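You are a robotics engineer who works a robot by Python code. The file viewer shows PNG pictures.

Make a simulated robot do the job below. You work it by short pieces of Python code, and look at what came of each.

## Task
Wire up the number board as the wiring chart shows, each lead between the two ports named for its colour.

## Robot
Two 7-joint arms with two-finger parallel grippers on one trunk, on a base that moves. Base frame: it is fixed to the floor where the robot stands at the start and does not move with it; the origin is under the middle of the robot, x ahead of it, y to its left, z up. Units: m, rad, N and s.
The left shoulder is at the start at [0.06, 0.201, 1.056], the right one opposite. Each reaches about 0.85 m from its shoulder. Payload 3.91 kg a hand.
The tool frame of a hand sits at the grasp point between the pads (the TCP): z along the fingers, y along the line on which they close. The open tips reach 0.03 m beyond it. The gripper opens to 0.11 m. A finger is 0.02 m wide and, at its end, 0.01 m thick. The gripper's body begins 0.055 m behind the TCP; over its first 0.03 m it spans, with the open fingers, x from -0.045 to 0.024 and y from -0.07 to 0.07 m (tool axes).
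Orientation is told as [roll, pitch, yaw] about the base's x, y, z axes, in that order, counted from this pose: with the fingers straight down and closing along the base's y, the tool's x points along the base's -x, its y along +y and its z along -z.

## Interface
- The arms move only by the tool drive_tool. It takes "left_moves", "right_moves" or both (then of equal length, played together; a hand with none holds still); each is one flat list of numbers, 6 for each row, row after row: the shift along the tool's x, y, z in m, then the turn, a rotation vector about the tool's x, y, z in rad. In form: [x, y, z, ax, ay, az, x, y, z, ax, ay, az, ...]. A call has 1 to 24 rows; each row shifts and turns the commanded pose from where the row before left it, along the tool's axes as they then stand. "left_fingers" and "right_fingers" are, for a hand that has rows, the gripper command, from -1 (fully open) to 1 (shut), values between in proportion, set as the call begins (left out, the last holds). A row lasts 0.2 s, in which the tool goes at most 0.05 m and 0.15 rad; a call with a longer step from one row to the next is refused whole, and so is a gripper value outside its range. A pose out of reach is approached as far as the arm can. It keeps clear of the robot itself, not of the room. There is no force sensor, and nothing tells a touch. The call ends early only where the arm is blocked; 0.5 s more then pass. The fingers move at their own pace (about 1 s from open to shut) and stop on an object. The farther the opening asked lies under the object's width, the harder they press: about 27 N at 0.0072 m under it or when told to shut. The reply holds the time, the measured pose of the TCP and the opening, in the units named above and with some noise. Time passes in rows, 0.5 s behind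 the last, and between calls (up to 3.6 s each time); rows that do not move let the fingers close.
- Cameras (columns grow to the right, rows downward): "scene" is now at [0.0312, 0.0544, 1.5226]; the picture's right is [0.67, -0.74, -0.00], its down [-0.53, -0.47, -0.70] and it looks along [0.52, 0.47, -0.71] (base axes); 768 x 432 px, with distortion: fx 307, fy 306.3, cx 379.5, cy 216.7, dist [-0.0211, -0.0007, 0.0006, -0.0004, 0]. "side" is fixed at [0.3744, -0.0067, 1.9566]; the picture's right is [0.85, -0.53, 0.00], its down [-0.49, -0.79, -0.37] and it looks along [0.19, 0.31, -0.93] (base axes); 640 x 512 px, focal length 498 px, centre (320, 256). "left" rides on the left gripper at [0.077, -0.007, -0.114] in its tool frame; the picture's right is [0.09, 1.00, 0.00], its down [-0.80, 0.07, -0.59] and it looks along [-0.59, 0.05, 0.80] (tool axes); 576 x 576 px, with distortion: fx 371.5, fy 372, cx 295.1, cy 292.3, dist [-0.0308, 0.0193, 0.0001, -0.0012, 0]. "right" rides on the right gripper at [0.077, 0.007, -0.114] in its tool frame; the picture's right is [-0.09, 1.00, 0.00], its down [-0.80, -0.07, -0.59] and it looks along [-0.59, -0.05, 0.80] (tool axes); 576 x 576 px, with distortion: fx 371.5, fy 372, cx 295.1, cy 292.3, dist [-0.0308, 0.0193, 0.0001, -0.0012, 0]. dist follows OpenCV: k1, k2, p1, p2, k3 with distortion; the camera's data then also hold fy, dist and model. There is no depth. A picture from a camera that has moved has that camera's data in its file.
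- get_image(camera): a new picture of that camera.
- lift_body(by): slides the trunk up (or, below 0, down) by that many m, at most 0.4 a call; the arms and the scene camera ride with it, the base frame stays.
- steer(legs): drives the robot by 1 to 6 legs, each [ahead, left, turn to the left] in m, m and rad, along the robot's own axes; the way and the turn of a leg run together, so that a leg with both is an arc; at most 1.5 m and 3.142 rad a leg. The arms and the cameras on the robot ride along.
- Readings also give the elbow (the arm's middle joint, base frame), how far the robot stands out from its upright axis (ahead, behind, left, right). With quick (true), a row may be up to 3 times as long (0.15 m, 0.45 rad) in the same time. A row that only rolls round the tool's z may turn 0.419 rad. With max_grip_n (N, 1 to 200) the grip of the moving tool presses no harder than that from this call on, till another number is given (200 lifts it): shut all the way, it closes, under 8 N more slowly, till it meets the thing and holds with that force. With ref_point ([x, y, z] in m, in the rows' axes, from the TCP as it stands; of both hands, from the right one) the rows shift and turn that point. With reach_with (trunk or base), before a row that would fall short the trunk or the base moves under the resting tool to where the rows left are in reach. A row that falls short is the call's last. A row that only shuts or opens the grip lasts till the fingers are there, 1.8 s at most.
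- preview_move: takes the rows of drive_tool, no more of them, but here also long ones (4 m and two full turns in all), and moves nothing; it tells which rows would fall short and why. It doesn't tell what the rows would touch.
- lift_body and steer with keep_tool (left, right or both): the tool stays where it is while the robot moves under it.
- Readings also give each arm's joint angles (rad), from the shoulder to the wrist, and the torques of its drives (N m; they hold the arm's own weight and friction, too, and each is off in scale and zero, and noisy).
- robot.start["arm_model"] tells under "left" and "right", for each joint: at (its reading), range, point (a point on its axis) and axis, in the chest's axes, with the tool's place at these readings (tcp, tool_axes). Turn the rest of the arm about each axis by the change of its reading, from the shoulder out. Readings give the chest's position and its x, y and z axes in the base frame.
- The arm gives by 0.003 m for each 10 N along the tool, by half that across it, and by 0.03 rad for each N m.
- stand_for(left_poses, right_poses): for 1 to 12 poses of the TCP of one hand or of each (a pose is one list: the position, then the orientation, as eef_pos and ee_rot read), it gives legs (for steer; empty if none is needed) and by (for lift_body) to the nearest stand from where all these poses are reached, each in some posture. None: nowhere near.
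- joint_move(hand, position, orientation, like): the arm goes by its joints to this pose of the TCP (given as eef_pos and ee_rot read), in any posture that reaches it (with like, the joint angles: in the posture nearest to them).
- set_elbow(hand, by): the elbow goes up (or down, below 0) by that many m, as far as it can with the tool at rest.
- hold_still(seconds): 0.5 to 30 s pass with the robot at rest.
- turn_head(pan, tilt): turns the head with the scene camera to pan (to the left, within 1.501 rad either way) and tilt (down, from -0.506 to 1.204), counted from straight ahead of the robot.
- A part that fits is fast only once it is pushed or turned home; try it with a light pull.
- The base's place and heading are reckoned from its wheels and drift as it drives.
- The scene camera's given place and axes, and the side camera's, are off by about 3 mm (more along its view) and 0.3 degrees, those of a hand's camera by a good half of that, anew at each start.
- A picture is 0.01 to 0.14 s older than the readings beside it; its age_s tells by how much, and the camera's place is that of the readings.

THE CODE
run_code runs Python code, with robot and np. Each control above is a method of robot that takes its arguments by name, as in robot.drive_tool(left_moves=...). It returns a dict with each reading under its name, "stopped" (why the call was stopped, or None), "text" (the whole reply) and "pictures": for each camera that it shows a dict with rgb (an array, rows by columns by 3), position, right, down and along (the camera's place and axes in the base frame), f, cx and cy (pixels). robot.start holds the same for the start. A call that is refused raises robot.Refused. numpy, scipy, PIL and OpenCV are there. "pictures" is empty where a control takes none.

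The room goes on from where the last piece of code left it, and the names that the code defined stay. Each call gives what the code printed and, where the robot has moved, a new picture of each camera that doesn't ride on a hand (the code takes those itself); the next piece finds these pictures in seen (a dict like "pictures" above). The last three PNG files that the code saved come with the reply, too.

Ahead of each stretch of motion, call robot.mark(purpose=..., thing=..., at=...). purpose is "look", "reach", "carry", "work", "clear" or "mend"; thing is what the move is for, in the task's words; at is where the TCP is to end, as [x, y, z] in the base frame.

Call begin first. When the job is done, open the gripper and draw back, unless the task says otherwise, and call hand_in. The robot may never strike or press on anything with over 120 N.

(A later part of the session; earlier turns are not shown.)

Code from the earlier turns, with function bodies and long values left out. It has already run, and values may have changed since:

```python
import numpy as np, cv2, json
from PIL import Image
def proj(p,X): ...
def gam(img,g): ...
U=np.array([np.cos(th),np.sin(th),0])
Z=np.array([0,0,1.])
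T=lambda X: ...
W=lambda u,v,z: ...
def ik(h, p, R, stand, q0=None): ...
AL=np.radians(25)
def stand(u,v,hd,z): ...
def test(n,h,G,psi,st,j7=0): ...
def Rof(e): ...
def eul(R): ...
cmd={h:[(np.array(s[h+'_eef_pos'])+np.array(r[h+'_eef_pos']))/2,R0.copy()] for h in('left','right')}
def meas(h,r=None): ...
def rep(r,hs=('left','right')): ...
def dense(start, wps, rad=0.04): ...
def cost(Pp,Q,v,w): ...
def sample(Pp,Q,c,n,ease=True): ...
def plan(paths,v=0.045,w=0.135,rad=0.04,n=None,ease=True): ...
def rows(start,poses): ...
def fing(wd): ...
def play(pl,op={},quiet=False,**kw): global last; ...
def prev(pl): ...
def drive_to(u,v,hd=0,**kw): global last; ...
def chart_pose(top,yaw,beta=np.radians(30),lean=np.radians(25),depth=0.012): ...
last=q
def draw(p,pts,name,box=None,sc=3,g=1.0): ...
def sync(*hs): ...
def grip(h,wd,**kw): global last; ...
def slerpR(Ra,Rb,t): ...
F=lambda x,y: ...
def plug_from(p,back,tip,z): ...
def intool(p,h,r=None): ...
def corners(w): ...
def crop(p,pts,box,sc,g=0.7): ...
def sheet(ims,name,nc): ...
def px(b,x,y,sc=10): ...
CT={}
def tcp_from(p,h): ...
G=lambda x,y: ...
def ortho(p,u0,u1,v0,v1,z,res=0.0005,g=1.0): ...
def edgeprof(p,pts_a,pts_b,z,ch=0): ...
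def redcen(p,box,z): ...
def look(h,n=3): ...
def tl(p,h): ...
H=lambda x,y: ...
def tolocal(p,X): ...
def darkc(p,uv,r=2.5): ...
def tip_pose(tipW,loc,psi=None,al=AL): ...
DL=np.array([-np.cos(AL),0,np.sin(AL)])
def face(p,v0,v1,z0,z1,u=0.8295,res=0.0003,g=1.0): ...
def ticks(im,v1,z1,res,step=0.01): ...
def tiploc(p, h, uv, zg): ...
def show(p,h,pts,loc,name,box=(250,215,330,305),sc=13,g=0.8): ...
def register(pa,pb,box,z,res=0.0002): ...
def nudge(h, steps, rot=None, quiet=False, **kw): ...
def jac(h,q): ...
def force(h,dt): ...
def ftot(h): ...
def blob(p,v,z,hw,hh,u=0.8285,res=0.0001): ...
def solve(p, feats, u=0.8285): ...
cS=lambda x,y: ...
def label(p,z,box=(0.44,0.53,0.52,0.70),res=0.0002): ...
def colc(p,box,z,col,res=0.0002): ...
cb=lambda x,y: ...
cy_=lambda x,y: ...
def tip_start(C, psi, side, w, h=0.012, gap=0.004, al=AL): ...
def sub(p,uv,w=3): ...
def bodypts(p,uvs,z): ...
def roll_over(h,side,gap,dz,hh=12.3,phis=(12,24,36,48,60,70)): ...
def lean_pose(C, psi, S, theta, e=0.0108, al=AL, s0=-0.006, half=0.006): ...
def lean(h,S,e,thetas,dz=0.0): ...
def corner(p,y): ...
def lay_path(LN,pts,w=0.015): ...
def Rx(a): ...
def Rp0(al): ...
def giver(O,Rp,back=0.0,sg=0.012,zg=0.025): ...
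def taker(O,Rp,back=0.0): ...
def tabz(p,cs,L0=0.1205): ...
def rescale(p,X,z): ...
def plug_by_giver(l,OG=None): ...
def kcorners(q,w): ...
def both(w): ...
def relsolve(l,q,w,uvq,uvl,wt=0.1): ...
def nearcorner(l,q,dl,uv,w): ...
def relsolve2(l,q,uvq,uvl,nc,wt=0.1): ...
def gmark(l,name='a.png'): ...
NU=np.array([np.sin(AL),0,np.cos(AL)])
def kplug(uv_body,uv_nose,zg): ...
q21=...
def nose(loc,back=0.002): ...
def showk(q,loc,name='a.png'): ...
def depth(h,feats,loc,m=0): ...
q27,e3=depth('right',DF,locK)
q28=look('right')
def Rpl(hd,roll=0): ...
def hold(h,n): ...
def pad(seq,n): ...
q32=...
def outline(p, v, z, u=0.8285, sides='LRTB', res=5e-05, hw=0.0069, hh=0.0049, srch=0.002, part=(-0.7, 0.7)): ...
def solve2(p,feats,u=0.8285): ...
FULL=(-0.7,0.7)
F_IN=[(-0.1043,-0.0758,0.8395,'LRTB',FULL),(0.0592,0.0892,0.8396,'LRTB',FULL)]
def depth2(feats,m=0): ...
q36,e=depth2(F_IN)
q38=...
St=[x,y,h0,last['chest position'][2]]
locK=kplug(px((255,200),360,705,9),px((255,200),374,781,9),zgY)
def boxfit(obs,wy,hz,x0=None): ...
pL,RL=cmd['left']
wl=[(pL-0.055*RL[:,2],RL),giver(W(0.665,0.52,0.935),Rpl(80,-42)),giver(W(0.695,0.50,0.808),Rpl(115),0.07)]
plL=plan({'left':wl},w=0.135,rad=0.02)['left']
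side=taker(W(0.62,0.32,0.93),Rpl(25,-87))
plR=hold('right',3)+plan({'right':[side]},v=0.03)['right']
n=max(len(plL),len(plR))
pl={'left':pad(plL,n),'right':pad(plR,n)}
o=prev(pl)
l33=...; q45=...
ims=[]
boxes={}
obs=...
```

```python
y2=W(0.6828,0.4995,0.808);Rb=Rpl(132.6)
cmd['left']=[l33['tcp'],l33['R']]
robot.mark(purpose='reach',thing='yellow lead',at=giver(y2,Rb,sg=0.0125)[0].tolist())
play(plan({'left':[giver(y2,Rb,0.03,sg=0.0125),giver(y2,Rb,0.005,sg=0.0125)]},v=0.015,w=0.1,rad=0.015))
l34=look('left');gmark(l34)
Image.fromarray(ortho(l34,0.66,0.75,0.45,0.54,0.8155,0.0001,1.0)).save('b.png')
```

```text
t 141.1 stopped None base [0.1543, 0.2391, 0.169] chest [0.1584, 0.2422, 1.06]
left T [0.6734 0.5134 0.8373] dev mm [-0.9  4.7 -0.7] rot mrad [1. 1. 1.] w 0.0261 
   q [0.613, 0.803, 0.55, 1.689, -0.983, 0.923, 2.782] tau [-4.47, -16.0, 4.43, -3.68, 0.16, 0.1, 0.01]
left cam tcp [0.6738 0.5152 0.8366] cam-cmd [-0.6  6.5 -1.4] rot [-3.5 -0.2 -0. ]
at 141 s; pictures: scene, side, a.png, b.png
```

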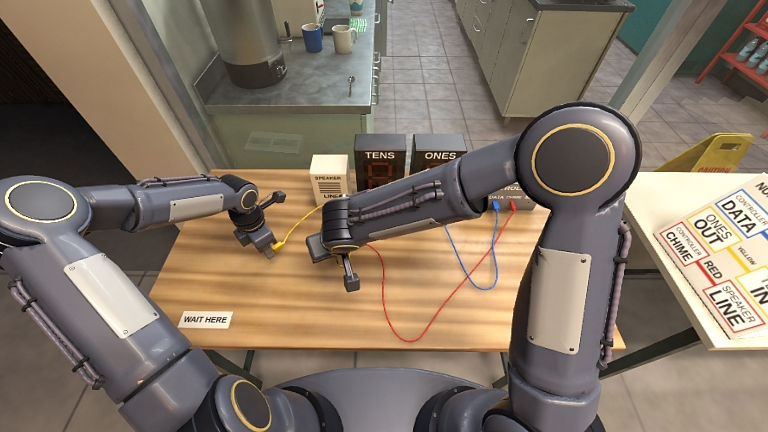

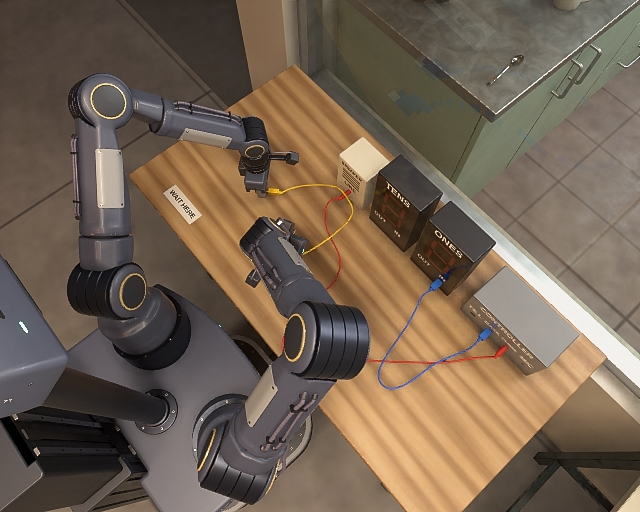

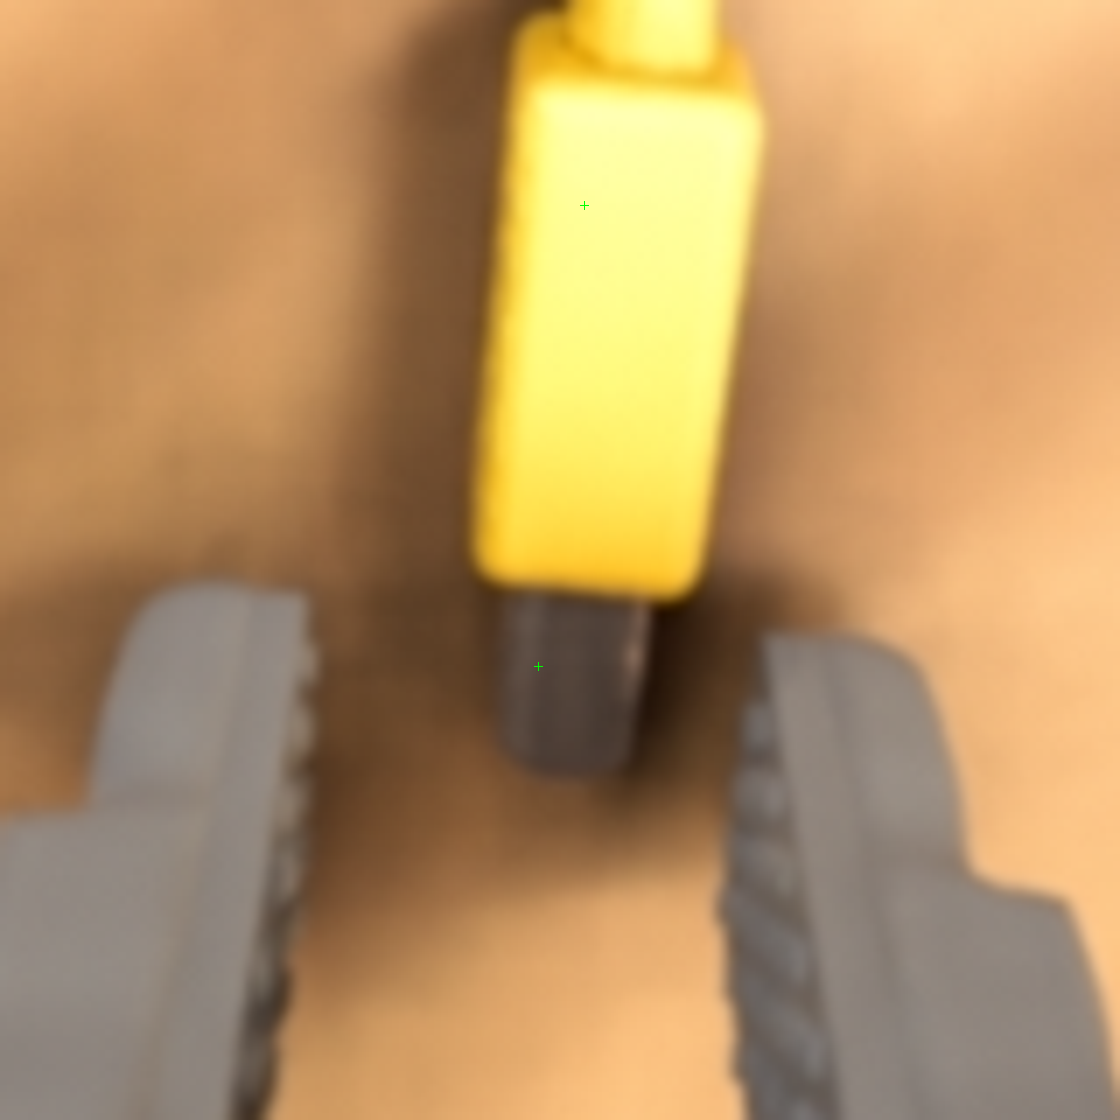

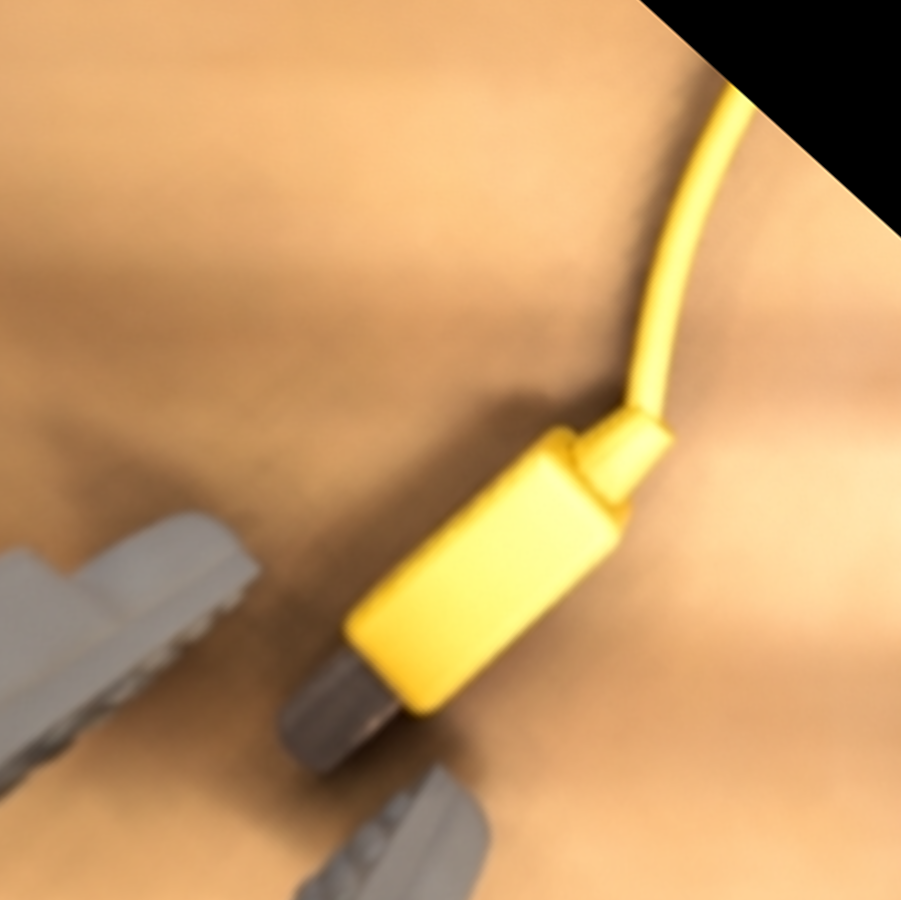

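```python
y2=W(0.6826,0.502,0.8085)
cmd['left']=[l34['tcp'],l34['R']]
tg=giver(y2,Rb,0.0,sg=0.0125);print(T(tg[0]-cmd['left'][0])*1000)
play(plan({'left':[tg]},v=0.004))
l35=look('left');gmark(l35)
```

```text
[ 0.3534 -3.9643 -3.0502]
t 141.9 stopped None base [0.1543, 0.2391, 0.169] chest [0.1584, 0.2422, 1.06]
left T [0.6742 0.5072 0.8339] dev mm [ 0.1 -4.   0.4] rot mrad [ 8.  2. -2.] w 0.0261 
   q [0.588, 0.812, 0.538, 1.691, -0.995, 0.92, 2.81] tau [-4.49, -15.41, 4.19, -3.97, 0.15, 0.09, 0.01]
left cam tcp [0.6738 0.5081 0.8353] cam-cmd [-0.3 -3.1  1.8] rot [ 6.3  1.  -0.1]
at 142 s; pictures: scene, side, a.png
```

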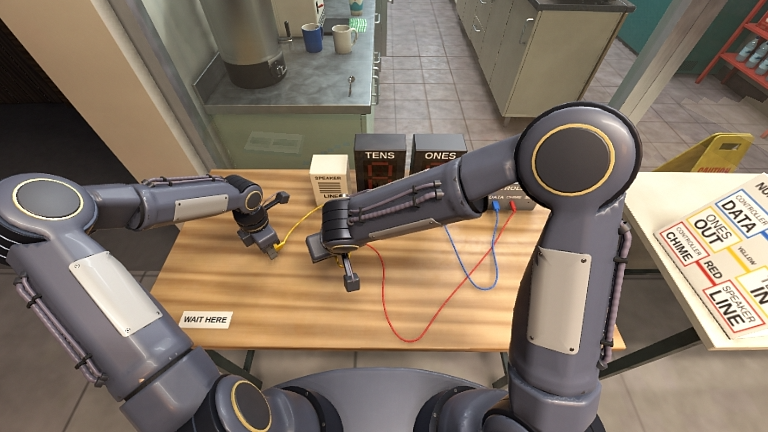

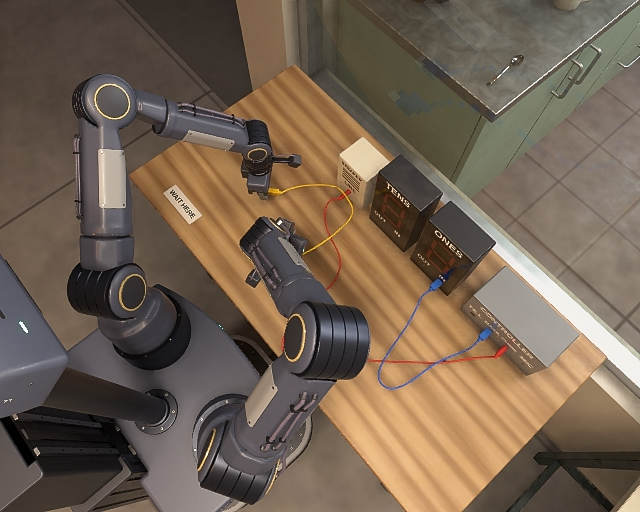

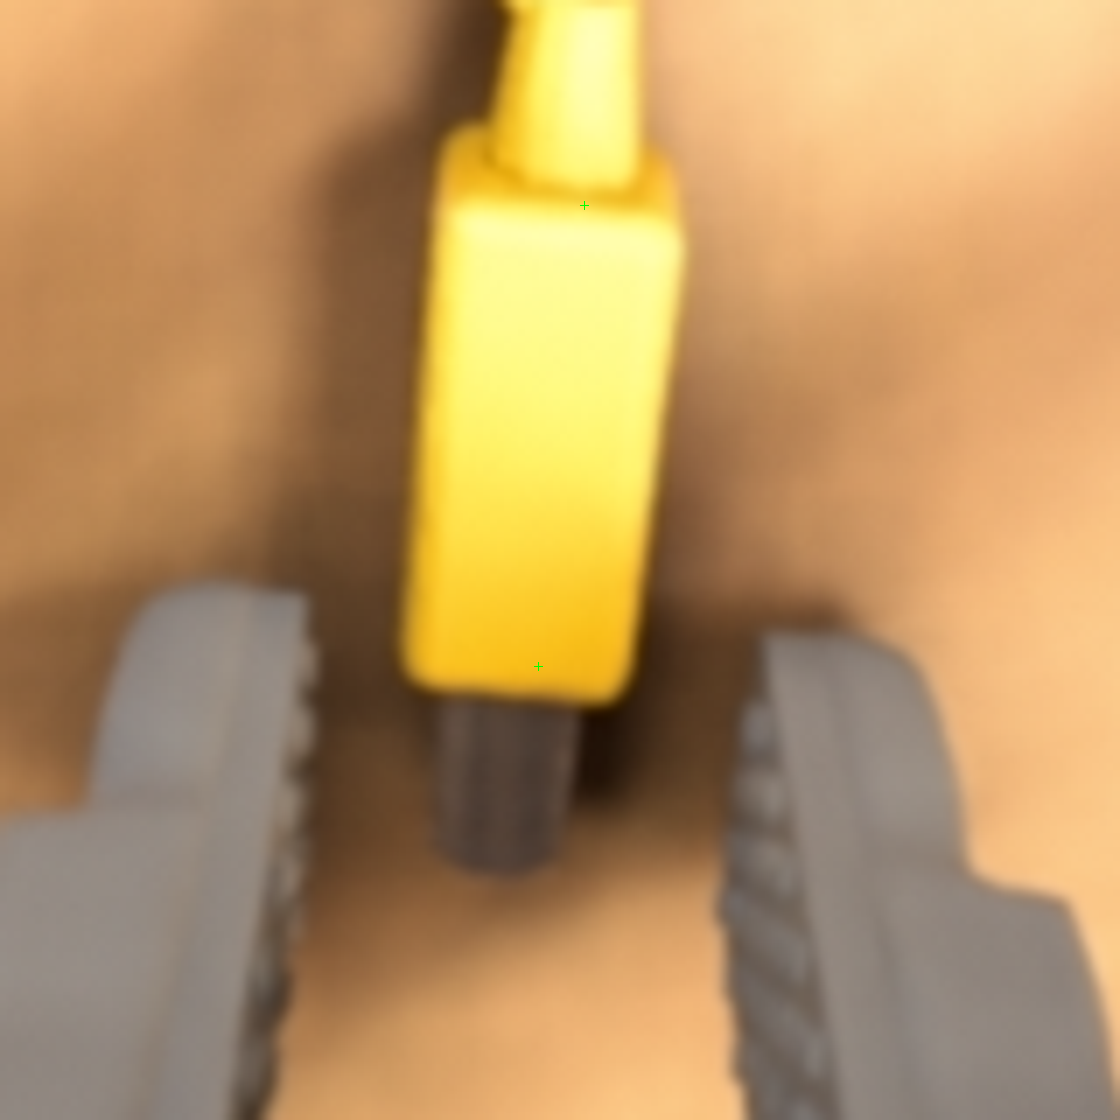

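```python
p,R=cmd['left'];p2=p+R@np.array([-0.0012,-0.0007,0])
play({'left':[(p2,R)]*4},op={'left':0.0})
l36=look('left');gmark(l36)
HO4=(W(0.68,0.35,0.94),Rpl(10,-80))
for hd in (5,10,20):
    Rp=Rpl(hd,-80)
    a=ik('left',*giver(HO4[0],Rp),St,[0.85,0.65,0.25,1.9,-1.8,-1.0,2.0]);b=ik('right',*taker(HO4[0],Rp),St,last['right_joint angles'])
    print(hd,'L',np.round(a[0],2),np.round(a[1:],3),'R',np.round(b[0],2),np.round(b[1:],3))
```

```text
t 142.8 stopped None base [0.1543, 0.2391, 0.169] chest [0.1584, 0.2422, 1.06]
left T [0.674  0.5094 0.8341] dev mm [ 0.2 -3.2  0.6] rot mrad [ 8.  2. -2.] w 0.0068 
   q [0.592, 0.81, 0.539, 1.691, -0.991, 0.922, 2.805] tau [-4.61, -15.11, 4.05, -3.75, 0.07, 0.04, 0.07]
left cam tcp [0.6736 0.5092 0.835 ] cam-cmd [-0.2 -3.3  1.5] rot [ 4.5  1.3 -0.9]
5 L [ 0.45  0.86  0.07  1.57 -2.18 -1.33  2.25] [0.    0.    0.681] R [-0.67  0.84  0.14  1.65 -0.9   0.63  1.37] [0.    0.    1.007]
10 L [ 0.47  0.83  0.08  1.65 -2.11 -1.25  2.2 ] [0.    0.    0.752] R [-0.63  0.83  0.16  1.66 -0.88  0.6   1.25] [0.    0.    0.994]
20 L [ 0.51  0.77  0.1   1.81 -1.94 -1.13  2.08] [0.    0.    0.846] R [-0.55  0.81  0.21  1.67 -0.81  0.55  0.98] [0.    0.    0.983]
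at 143 s; pictures: scene, side, a.png
```

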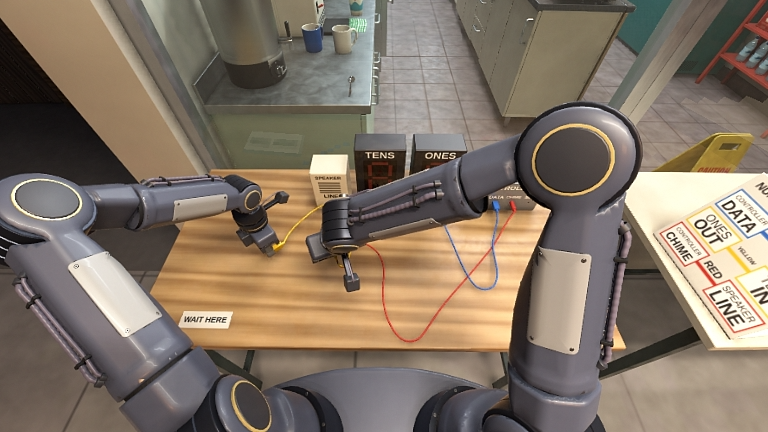

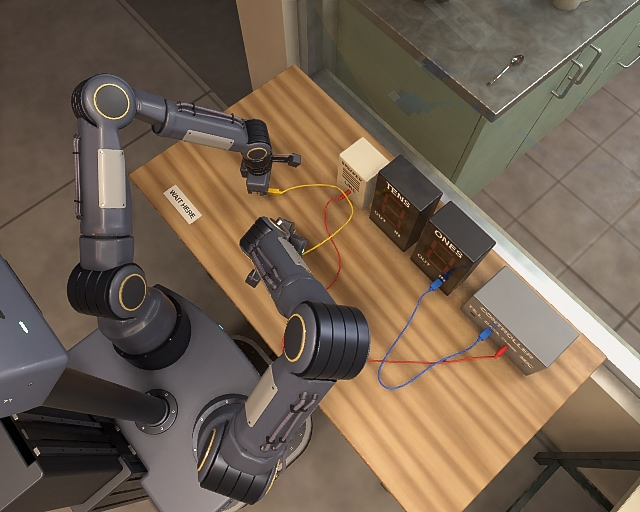

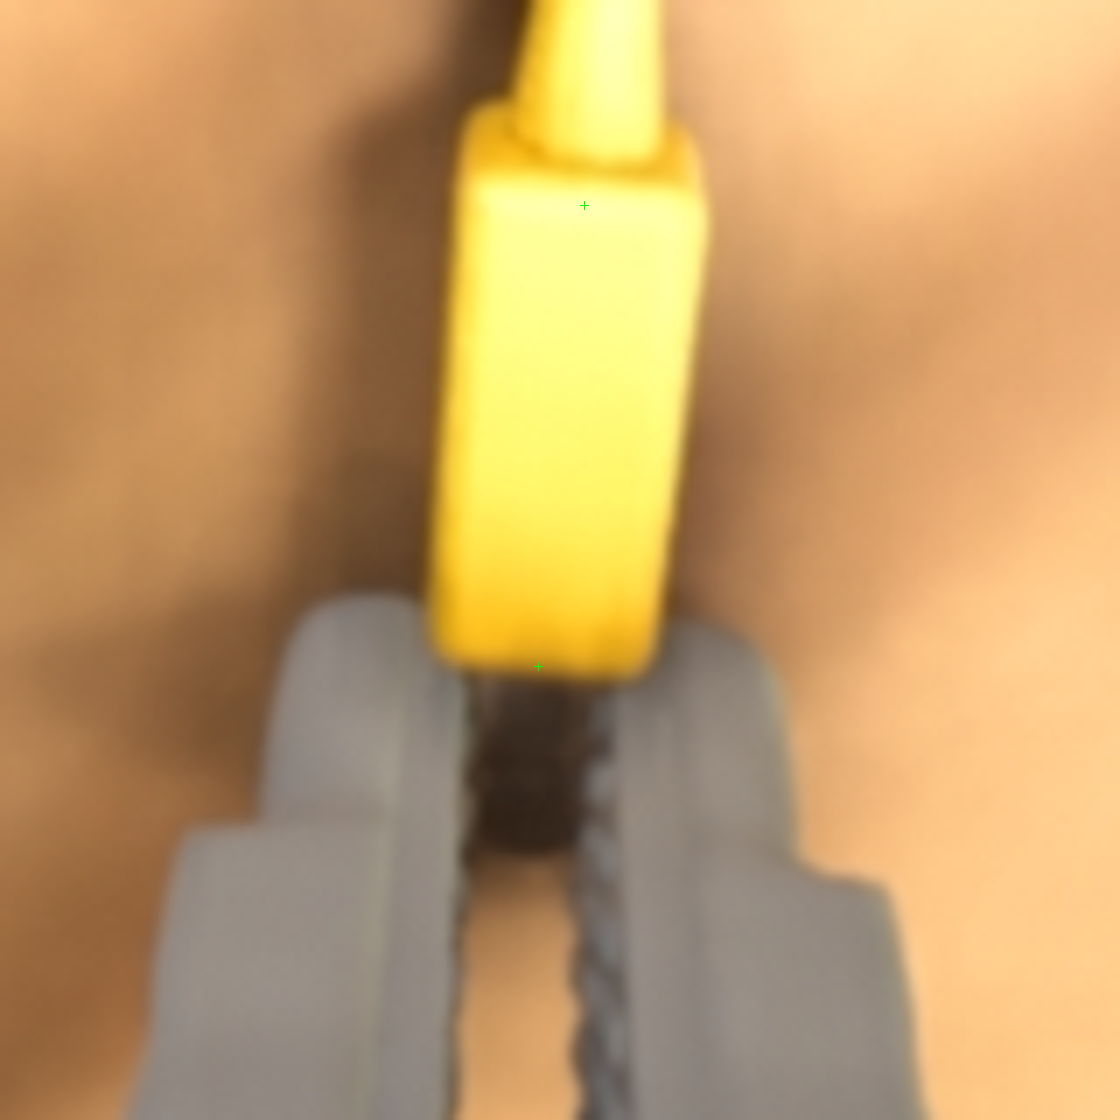

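```python
wl=[giver(W(0.683,0.497,0.85),Rpl(128,0),sg=0.0125),giver(W(0.68,0.47,0.905),Rpl(92,-25)),giver(W(0.68,0.42,0.94),Rpl(50,-55)),giver(*HO4,sg=0.0125)]
plL=plan({'left':wl},v=0.04,w=0.135,rad=0.03)['left']
tgt=tip_pose(W(0.8285-0.028,0.0885,0.8405),locK)
wr=[taker(W(0.635,0.20,0.94),Rpl(12,-90)),taker(W(0.70,0.10,0.915),Rpl(2,-90)),(tgt[0]-0.02*U+0.015*Z,tgt[1]),tgt]
n=min(24,len(plL)+2)
plR=plan({'right':wr},rad=0.03,n=n-1)['right']
pl={'left':pad(plL,n),'right':hold('right',1)+plR};print(len(plL),n)
for i in range(0,n,2):
    a=pl['left'][i];b=pl['right'][i];ta=a[0]+a[1]@np.array([0.05,0,0.025]);tb=b[0]+b[1]@(locK-0.05*DL)
    print(i,T(ta).round(3),T(tb).round(3),round(np.linalg.norm(ta-tb),3))
o=prev(pl)
if 'every row' in o['text']:
    robot.mark(purpose='carry',thing='yellow lead',at=tgt[0].tolist())
    play(pl)
    q46=look('right');l37=look('left')
    Image.fromarray(gam(q46['rgb'],0.7)).resize((1152,1152),Image.LANCZOS).save('a.png')
    ticks(face(q46,-0.01,0.25,0.81,0.88,u=0.8285,res=0.0002,g=0.6),0.25,0.88,0.0002).save('b.png')
    showk(q46,locK,'c.png')
```

```text
21 23
0 [0.707 0.472 0.83 ] [0.586 0.304 0.93 ] 0.23
2 [0.7   0.456 0.867] [0.589 0.279 0.933] 0.219
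4 [0.691 0.444 0.886] [0.593 0.247 0.936] 0.226
6 [0.682 0.432 0.904] [0.596 0.215 0.938] 0.237
8 [0.675 0.418 0.916] [0.606 0.184 0.937] 0.246
10 [0.667 0.406 0.927] [0.623 0.157 0.931] 0.253
12 [0.659 0.395 0.936] [0.641 0.13  0.924] 0.266
14 [0.653 0.381 0.941] [0.661 0.107 0.914] 0.276
16 [0.648 0.365 0.942] [0.685 0.095 0.896] 0.276
18 [0.644 0.351 0.941] [0.71  0.092 0.874] 0.276
20 [0.643 0.343 0.94 ] [0.735 0.089 0.853] 0.284
22 [0.643 0.343 0.94 ] [0.75  0.089 0.84 ] 0.294
23 rows: every row is in reach
t 148.6 stopped None base [0.1543, 0.2391, 0.169] chest [0.1576, 0.2405, 1.0566]
left T [0.6898 0.3723 0.9438] dev mm [ 1.7 -4.1 -0.5] rot mrad [4. 3. 6.] w 0.0068 
   q [1.194, 1.676, 1.614, 1.672, -0.763, 1.033, 0.361] tau [-3.67, -13.28, 6.58, 2.16, 1.1, -0.28, 0.05]
right T [0.7581 0.0922 0.8585] dev mm [-2.8  3.8 -3.6] rot mrad [5. 4. 3.] w 0.0153 
   q [-0.084, 0.853, 0.113, 1.716, -1.262, 0.483, 1.194] tau [-5.74, -14.93, 3.07, -4.39, -0.19, -0.13, 0.04]
right cam tcp [0.761  0.0906 0.8582] cam-cmd [ 0.   2.2 -3.9] rot [3.6 5.8 2.1]
left cam tcp [0.69   0.3692 0.9454] cam-cmd [ 1.9 -7.3  1.1] rot [5.9 2.4 5.2]
at 149 s; pictures: scene, side, a.png, b.png, c.png
```

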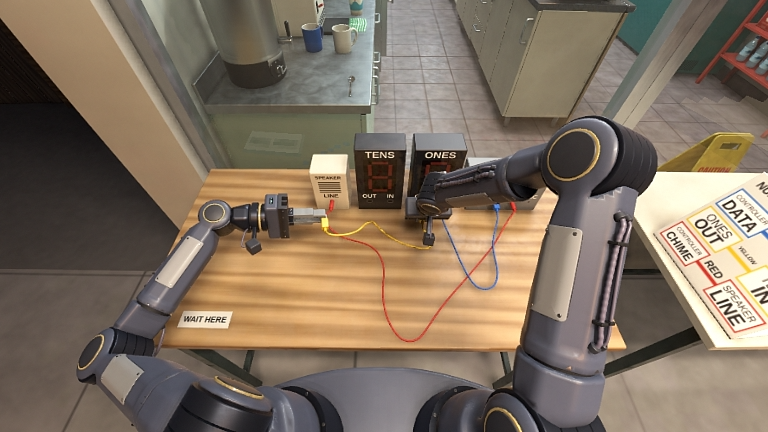

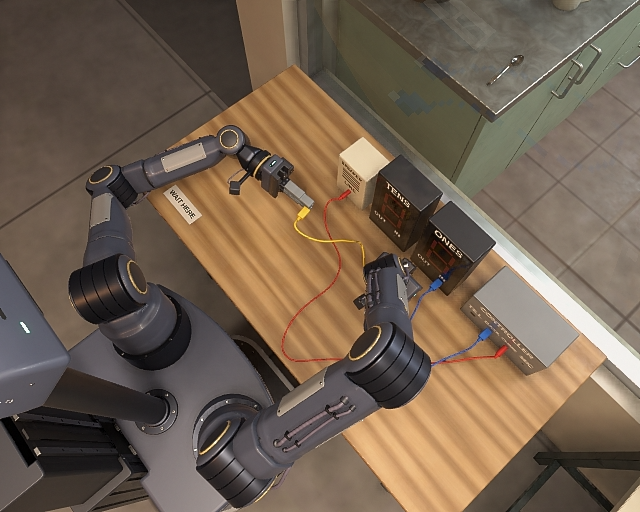

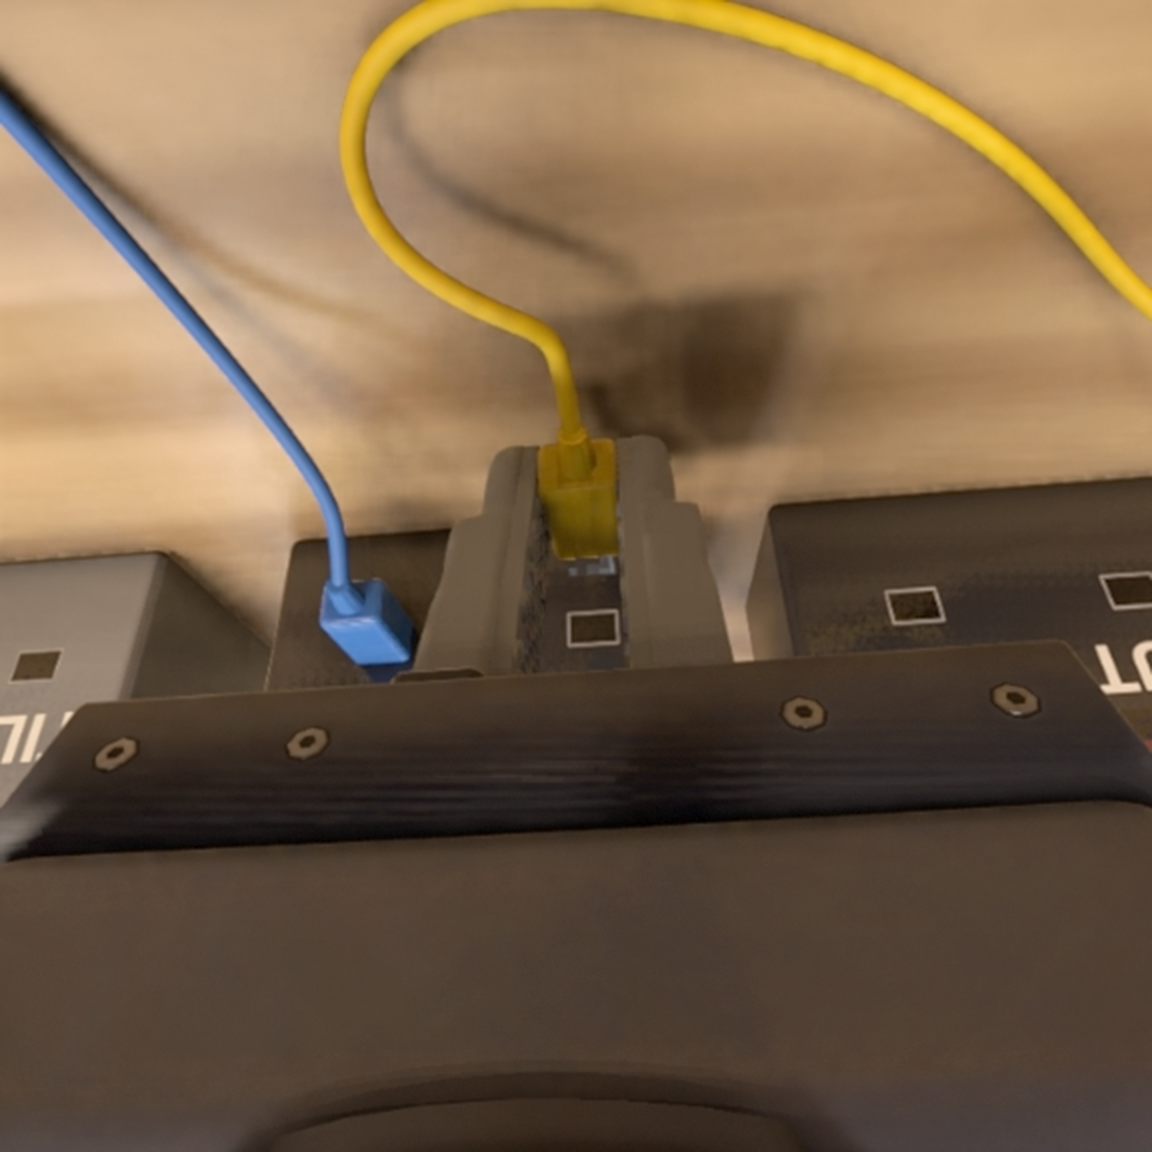

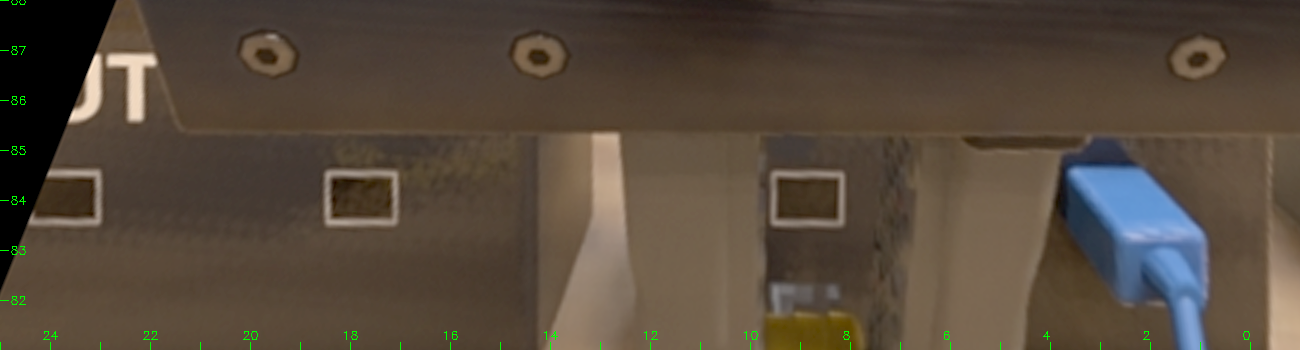

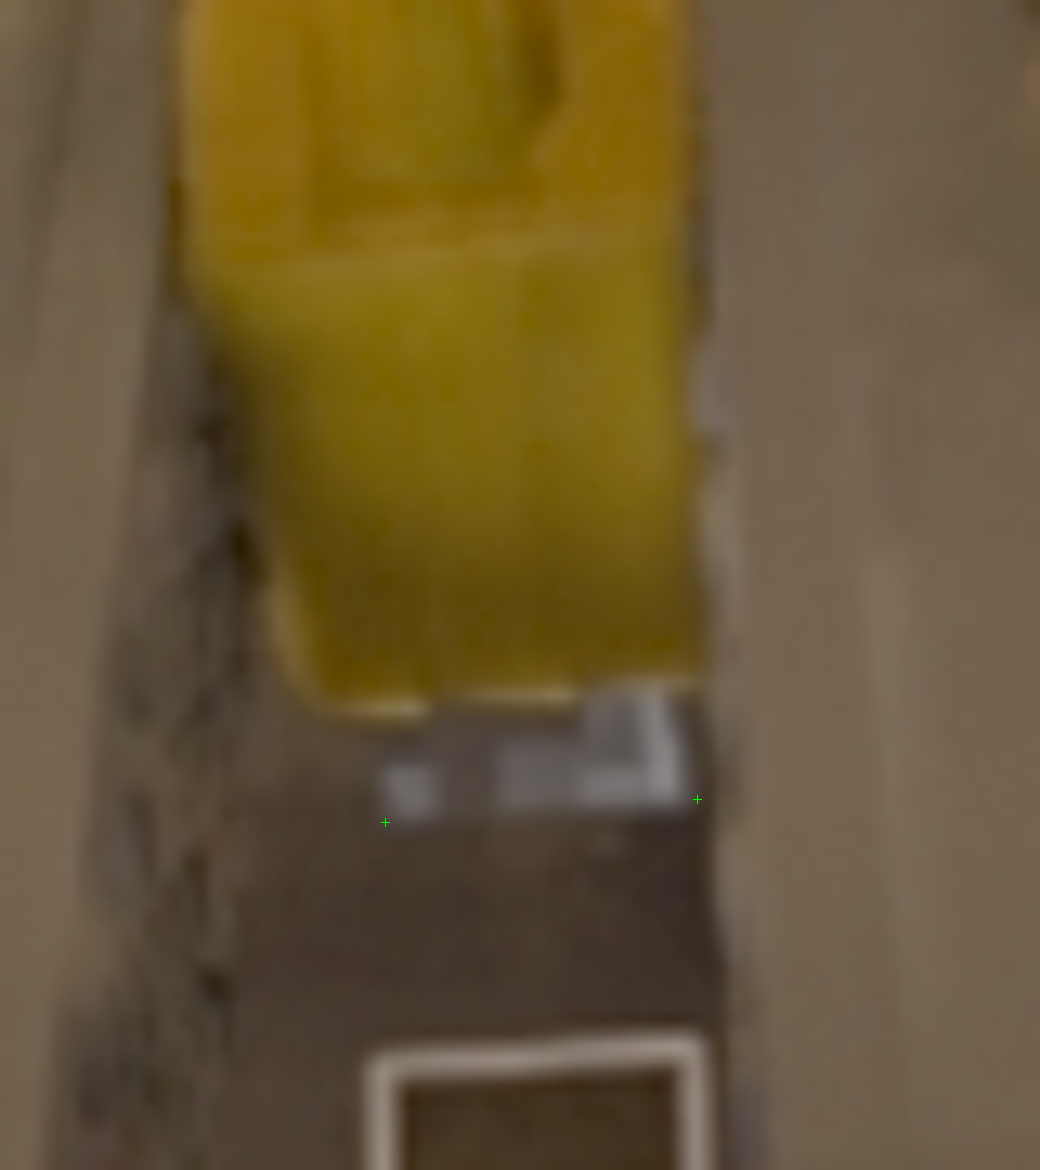

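```python
print([k for k in last if 'elbow' in k],[T(np.array(last[k])).round(3) for k in last if 'elbow' in k])
n_=np.array([np.sin(AL),0,np.cos(AL)])
def seated(q,P):
    Ok=q['R'].T@(P-q['tcp']);zg=Ok@n_/np.cos(AL);print('  O in K',Ok.round(4),'zg',round(zg,4),'s',round((Ok-[0,0,zg])@DL,4))
for q in (q27,q28):
    port=solve(q,[(0.05,-0.076,0.839,0.011),(-0.10,-0.226,0.839,0.006)]);seated(q,port(0))
for q in (q36,q38):
    port=solve2(q,F_IN);seated(q,port(0))
sheet([crop(p,[],(255,200,335,300),6,0.6) for p in (q28,q38,q46)],'a.png',3)
F_OUT=[(-0.1635,-0.0755,0.840,'LRTB',FULL),(0.0888,0.1777,0.8405,'LRTB',FULL)]
port=solve2(q46,F_OUT+[(0,0.0885,0.8403,'LRTB',FULL),(0.148,0.237,0.8405,'RTB',(-0.7,0.2))])
print('port-tip',T(port(0)-q46['tcp']-q46['R']@locK)*1000)
```

```text
['left_elbow', 'right_elbow'] [array([0.375, 0.695, 0.916]), array([ 0.508, -0.043,  1.271])]
   0.05 [ 0.8285 -0.0772  0.8411] [12.9  8.9]
   -0.1 [ 0.8285 -0.2267  0.8405] [4.1 3.7]
   scale 0.9963797640859656 slope 0.004054798893725187
  O in K [-0.0134  0.      0.0318] zg 0.0255 s 0.0148
   0.05 [ 0.8285 -0.0761  0.8397] [13.   8.9]
   -0.1 [ 0.8285 -0.2259  0.8391] [4.  3.9]
   scale 0.9986872610297398 slope 0.004606776863966625
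  O in K [-0.015  -0.0006  0.0322] zg 0.0252 s 0.0166
   -0.1043 -0.07651 0.83927 [13.89  9.88]
   0.0592 0.08791 0.83996 [13.61  9.76]
   scale 1.0056 slope 0.0043 res [-0.  0.]
  O in K [-0.013  -0.      0.0317] zg 0.0257 s 0.0144
   -0.1043 -0.07567 0.84015 [13.81  9.79]
   0.0592 0.08762 0.84051 [13.52  9.67]
   scale 0.9987 slope 0.0022 res [-0.  0.]
  O in K [-0.013  -0.      0.0317] zg 0.0256 s 0.0144
   -0.1635 -0.07558 0.84005 [13.82  9.93]
   0.0888 0.1778 0.84052 [13.6   9.78]
   0 0.08855 0.84035 [13.6   9.79]
   0.148 0.23731 0.84055 [0.  9.8]
   scale 1.0044 slope 0.0017 res [ 0.03 -0.01 -0.06  0.04]
port-tip [27.2439 -2.2499  4.3443]
at 149 s; pictures: a.png
```

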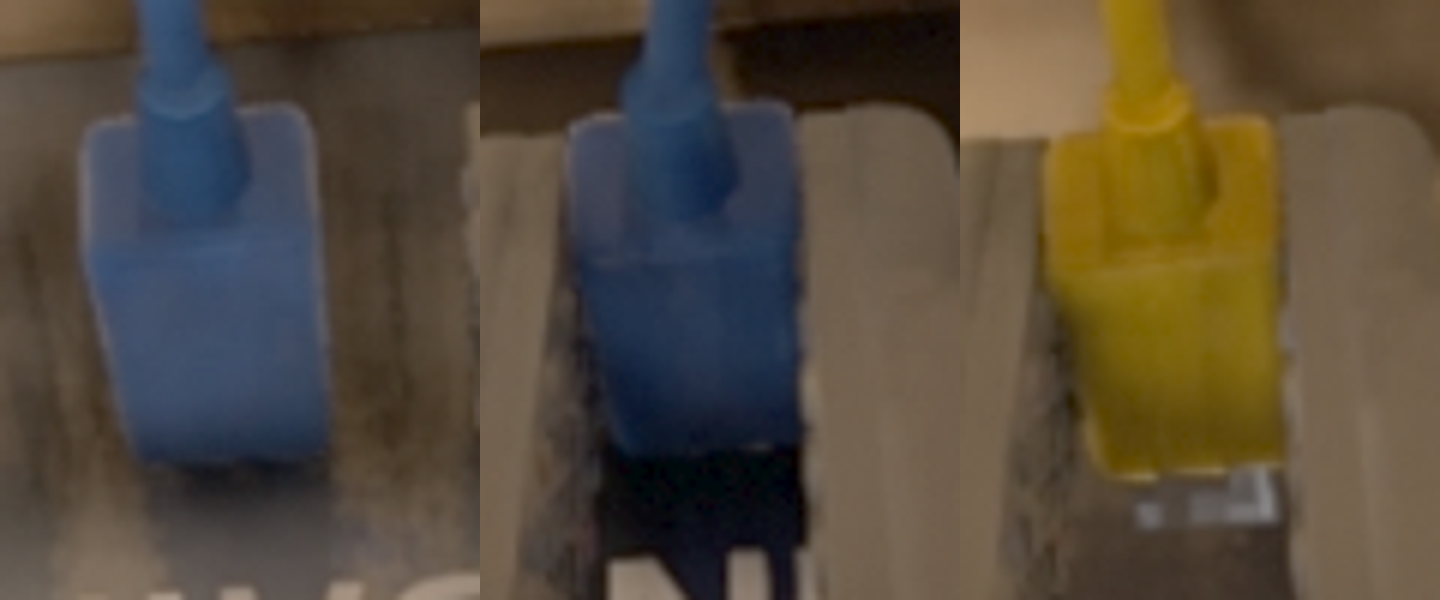

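```python
def prof(p,x0,x1,y0,y1):
    a=p['rgb'][y0:y1,x0:x1].astype(float).mean(1);return a
import matplotlib
matplotlib.use('Agg')
import matplotlib.pyplot as plt
fig,ax=plt.subplots(2,2,figsize=(15,10))
for nm in ('q20','q21','q22','q31','q32','q33','q44','q46'):
    p=globals()[nm];a=prof(p,301,305,212,232);b=prof(p,290,300,268,295)
    ax[0,0].plot(np.arange(212,232),a.sum(1)/a.sum(1).max(),label=nm,marker='.')
    ax[0,1].plot(np.arange(268,295),b.sum(1)/b.sum(1).max(),label=nm,marker='.')
    ax[1,0].plot(np.arange(212,232),(a[:,2]-a[:,0])/a.sum(1),label=nm,marker='.')
    ax[1,1].plot(np.arange(268,295),(b[:,2]-b[:,0])/b.sum(1),label=nm,marker='.')
for a in ax.flat: a.grid();a.legend()
plt.tight_layout();plt.savefig('a.png',dpi=100);plt.close()
def pred(s,zg):
    O=np.array([0,0,zg])+s*DL
    P=[O-0.0257*DL+0.0056*NU+[0,0.006,0],O-0.0004*DL-0.0056*NU,O+0.011*DL-0.004*NU]
    return proj(CT['right'],np.array(P))[:,1].round(2)
for s_,z_ in((0.0148,0.0255),(0.0144,0.0256),(0.017,0.027),(0.0164,0.0238),(0.0140,0.0224)): print(s_,z_,pred(s_,z_),np.diff(pred(s_,z_)))
sheet([crop(p,[],(262,205,322,295),8,0.7) for p in (q21,q32,q46)],'b.png',3)
```

```text
Traceback (most recent call last):
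  File "code103", line 3, in <module>
    import matplotlib
ModuleNotFoundError: No module named 'matplotlib'
at 149 s; pictures: none, as the robot has not moved
```

```python
def pred(s,zg):
    O=np.array([0,0,zg])+s*DL
    P=[O-0.0257*DL+0.0056*NU+[0,0.006,0],O-0.0004*DL-0.0056*NU,O+0.011*DL-0.004*NU]
    return proj(CT['right'],np.array(P))[:,1].round(2)
for s_,z_ in((0.0148,0.0255),(0.0144,0.0256),(0.017,0.027),(0.0164,0.0238),(0.0140,0.0224)): print(s_,z_,pred(s_,z_),np.diff(pred(s_,z_)))
np.set_printoptions(linewidth=200)
for nm in ('q20','q21','q22','q31','q32','q33','q44','q46'):
    p=globals()[nm];a=prof(p,301,305,214,226);b=prof(p,290,300,271,290)
    print(nm,'rear',a.sum(1).round().astype(int),'| front',b.sum(1).round().astype(int))
sheet([crop(p,[],(262,205,322,295),9,0.7) for p in (q21,q32,q46)],'b.png',3)
```

```text
0.0148 0.0255 [218.2  273.92 283.21] [55.72  9.29]
0.0144 0.0256 [217.47 273.35 282.69] [55.88  9.34]
0.017 0.027 [220.04 274.58 283.67] [54.54  9.09]
0.0164 0.0238 [222.47 277.77 286.83] [55.3   9.06]
0.014 0.0224 [220.22 276.81 286.09] [56.59  9.28]
q20 rear [290 220 136 116 118 118 116 112 111 110 110 110] | front [394 387 474 708 745 741 740 740 738 738 730 634 492 396 354 323 284 264 264]
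q21 rear [130 165 137 128 129 128 127 122 122 121 120 119] | front [125 132 184 229 228 225 225 225 225 224 226 230 236 232 235 238 237 235 235]
q22 rear [103 138 114 106 106 105 108 108 109 108 108 106] | front [ 98 107 144 162 152 146 144 141 137 132 130 117  53   8   8   8   9   9   8]
q31 rear [ 74  87 102 124 116 113 114 112 112 110 109 109] | front [201 193 179 210 348 472 478 471 500 508 513 524 468 253 111 103 105 102 102]
q32 rear [183 185 182 143  92  79  83  82  83  84  83  84] | front [215 214 211 207 231 256 252 240 228 219 200 187 170 112  73  67  62 132 248]
q33 rear [127 134 139 129  94  83  85  85  85  85  85  85] | front [ 63  67  69  87 146 183 182 172 165 161 154 134 121  87  48  40  41  40  36]
q44 rear [345 342 338 336 332 297 225 210 210 205 200 196] | front [321 322 322 322 314 302 310 318 270 256 249 250 256 263 259 275 384 469 477]
q46 rear [ 75  84  94 100 112 156 180 168 162 158 154 151] | front [ 82  82  82  84  89  96 113 150 100  82  93 110 121 125 130 125  99  78  73]
at 149 s; pictures: b.png
```

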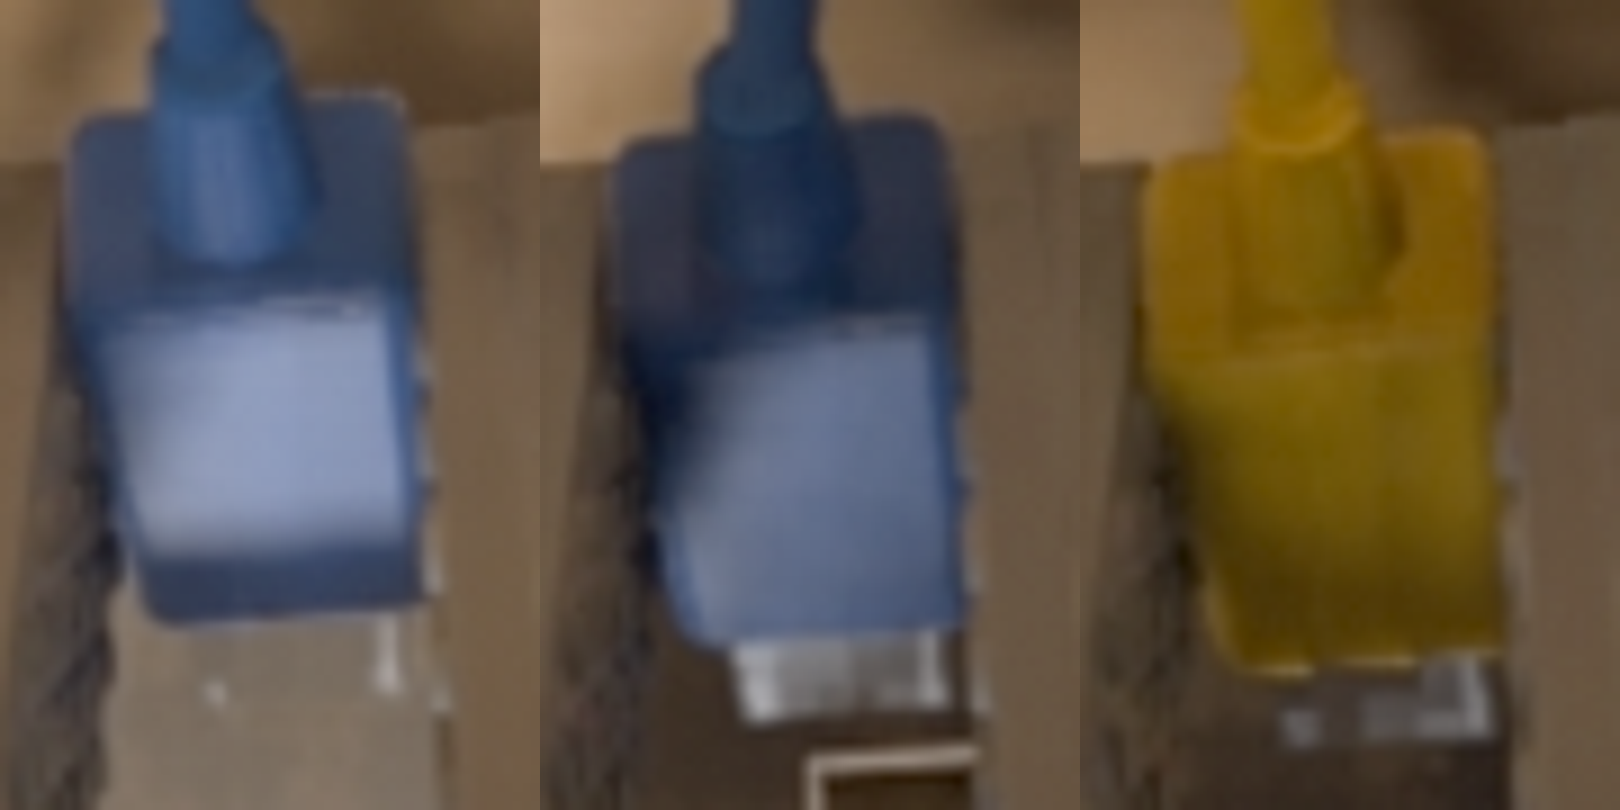

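```python
KS=1.011
locK=kplug(px((255,200),360,705,9),px((255,200),372,781,9),0.0235);print(locK)
F_OUT=[(-0.1635*KS,-0.0755,0.840,'LRTB',FULL),(0.0888*KS,0.1777,0.8405,'LRTB',FULL)]
port=solve2(q46,F_OUT+[(0,0.0885,0.8403,'LRTB',FULL)])
print('port-tip',T(port(0)-q46['tcp']-q46['R']@locK)*1000,T(port(0)))
cmd['right']=[q46['tcp'],q46['R']]
tgt=tip_pose(port(0)-0.0055*U,locK)
play(plan({'right':[tgt]},v=0.012))
q47=look('right')
ticks(face(q47,-0.10,0.25,0.81,0.88,u=0.8285,res=0.00025,g=0.6),0.25,0.88,0.00025).save('b.png')
showk(q47,locK,'c.png')
```

```text
body front [-0.0143  0.0002  0.0302] 0.01575332998833566 nose top end [-0.024   0.      0.0347] 0.026494860054870298
[-0.0264  0.      0.0358]
   -0.1652985 -0.07558 0.84005 [13.82  9.93]
   0.08977679999999999 0.1778 0.84052 [13.6   9.78]
   0 0.08855 0.84035 [13.6   9.79]
   scale 0.9933 slope 0.0018 res [ 0.02  0.03 -0.05]
port-tip [29.7941 -2.3006  3.0754] [0.8298 0.0885 0.8397]
t 149.8 stopped None base [0.1543, 0.2391, 0.169] chest [0.1577, 0.2405, 1.0566]
right T [0.7839 0.0902 0.863 ] dev mm [-1.3  1.7  2. ] rot mrad [ 4. -2. -7.] w 0.0153 
   q [-0.056, 0.883, 0.147, 1.623, -1.204, 0.52, 1.105] tau [-5.97, -15.57, 2.89, -4.34, -0.27, -0.29, 0.09]
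right cam tcp [0.785  0.0879 0.8612] cam-cmd [-0.2 -0.6  0.2] rot [ 5.  -2.9 -7.2]
at 150 s; pictures: scene, side, b.png, c.png
```

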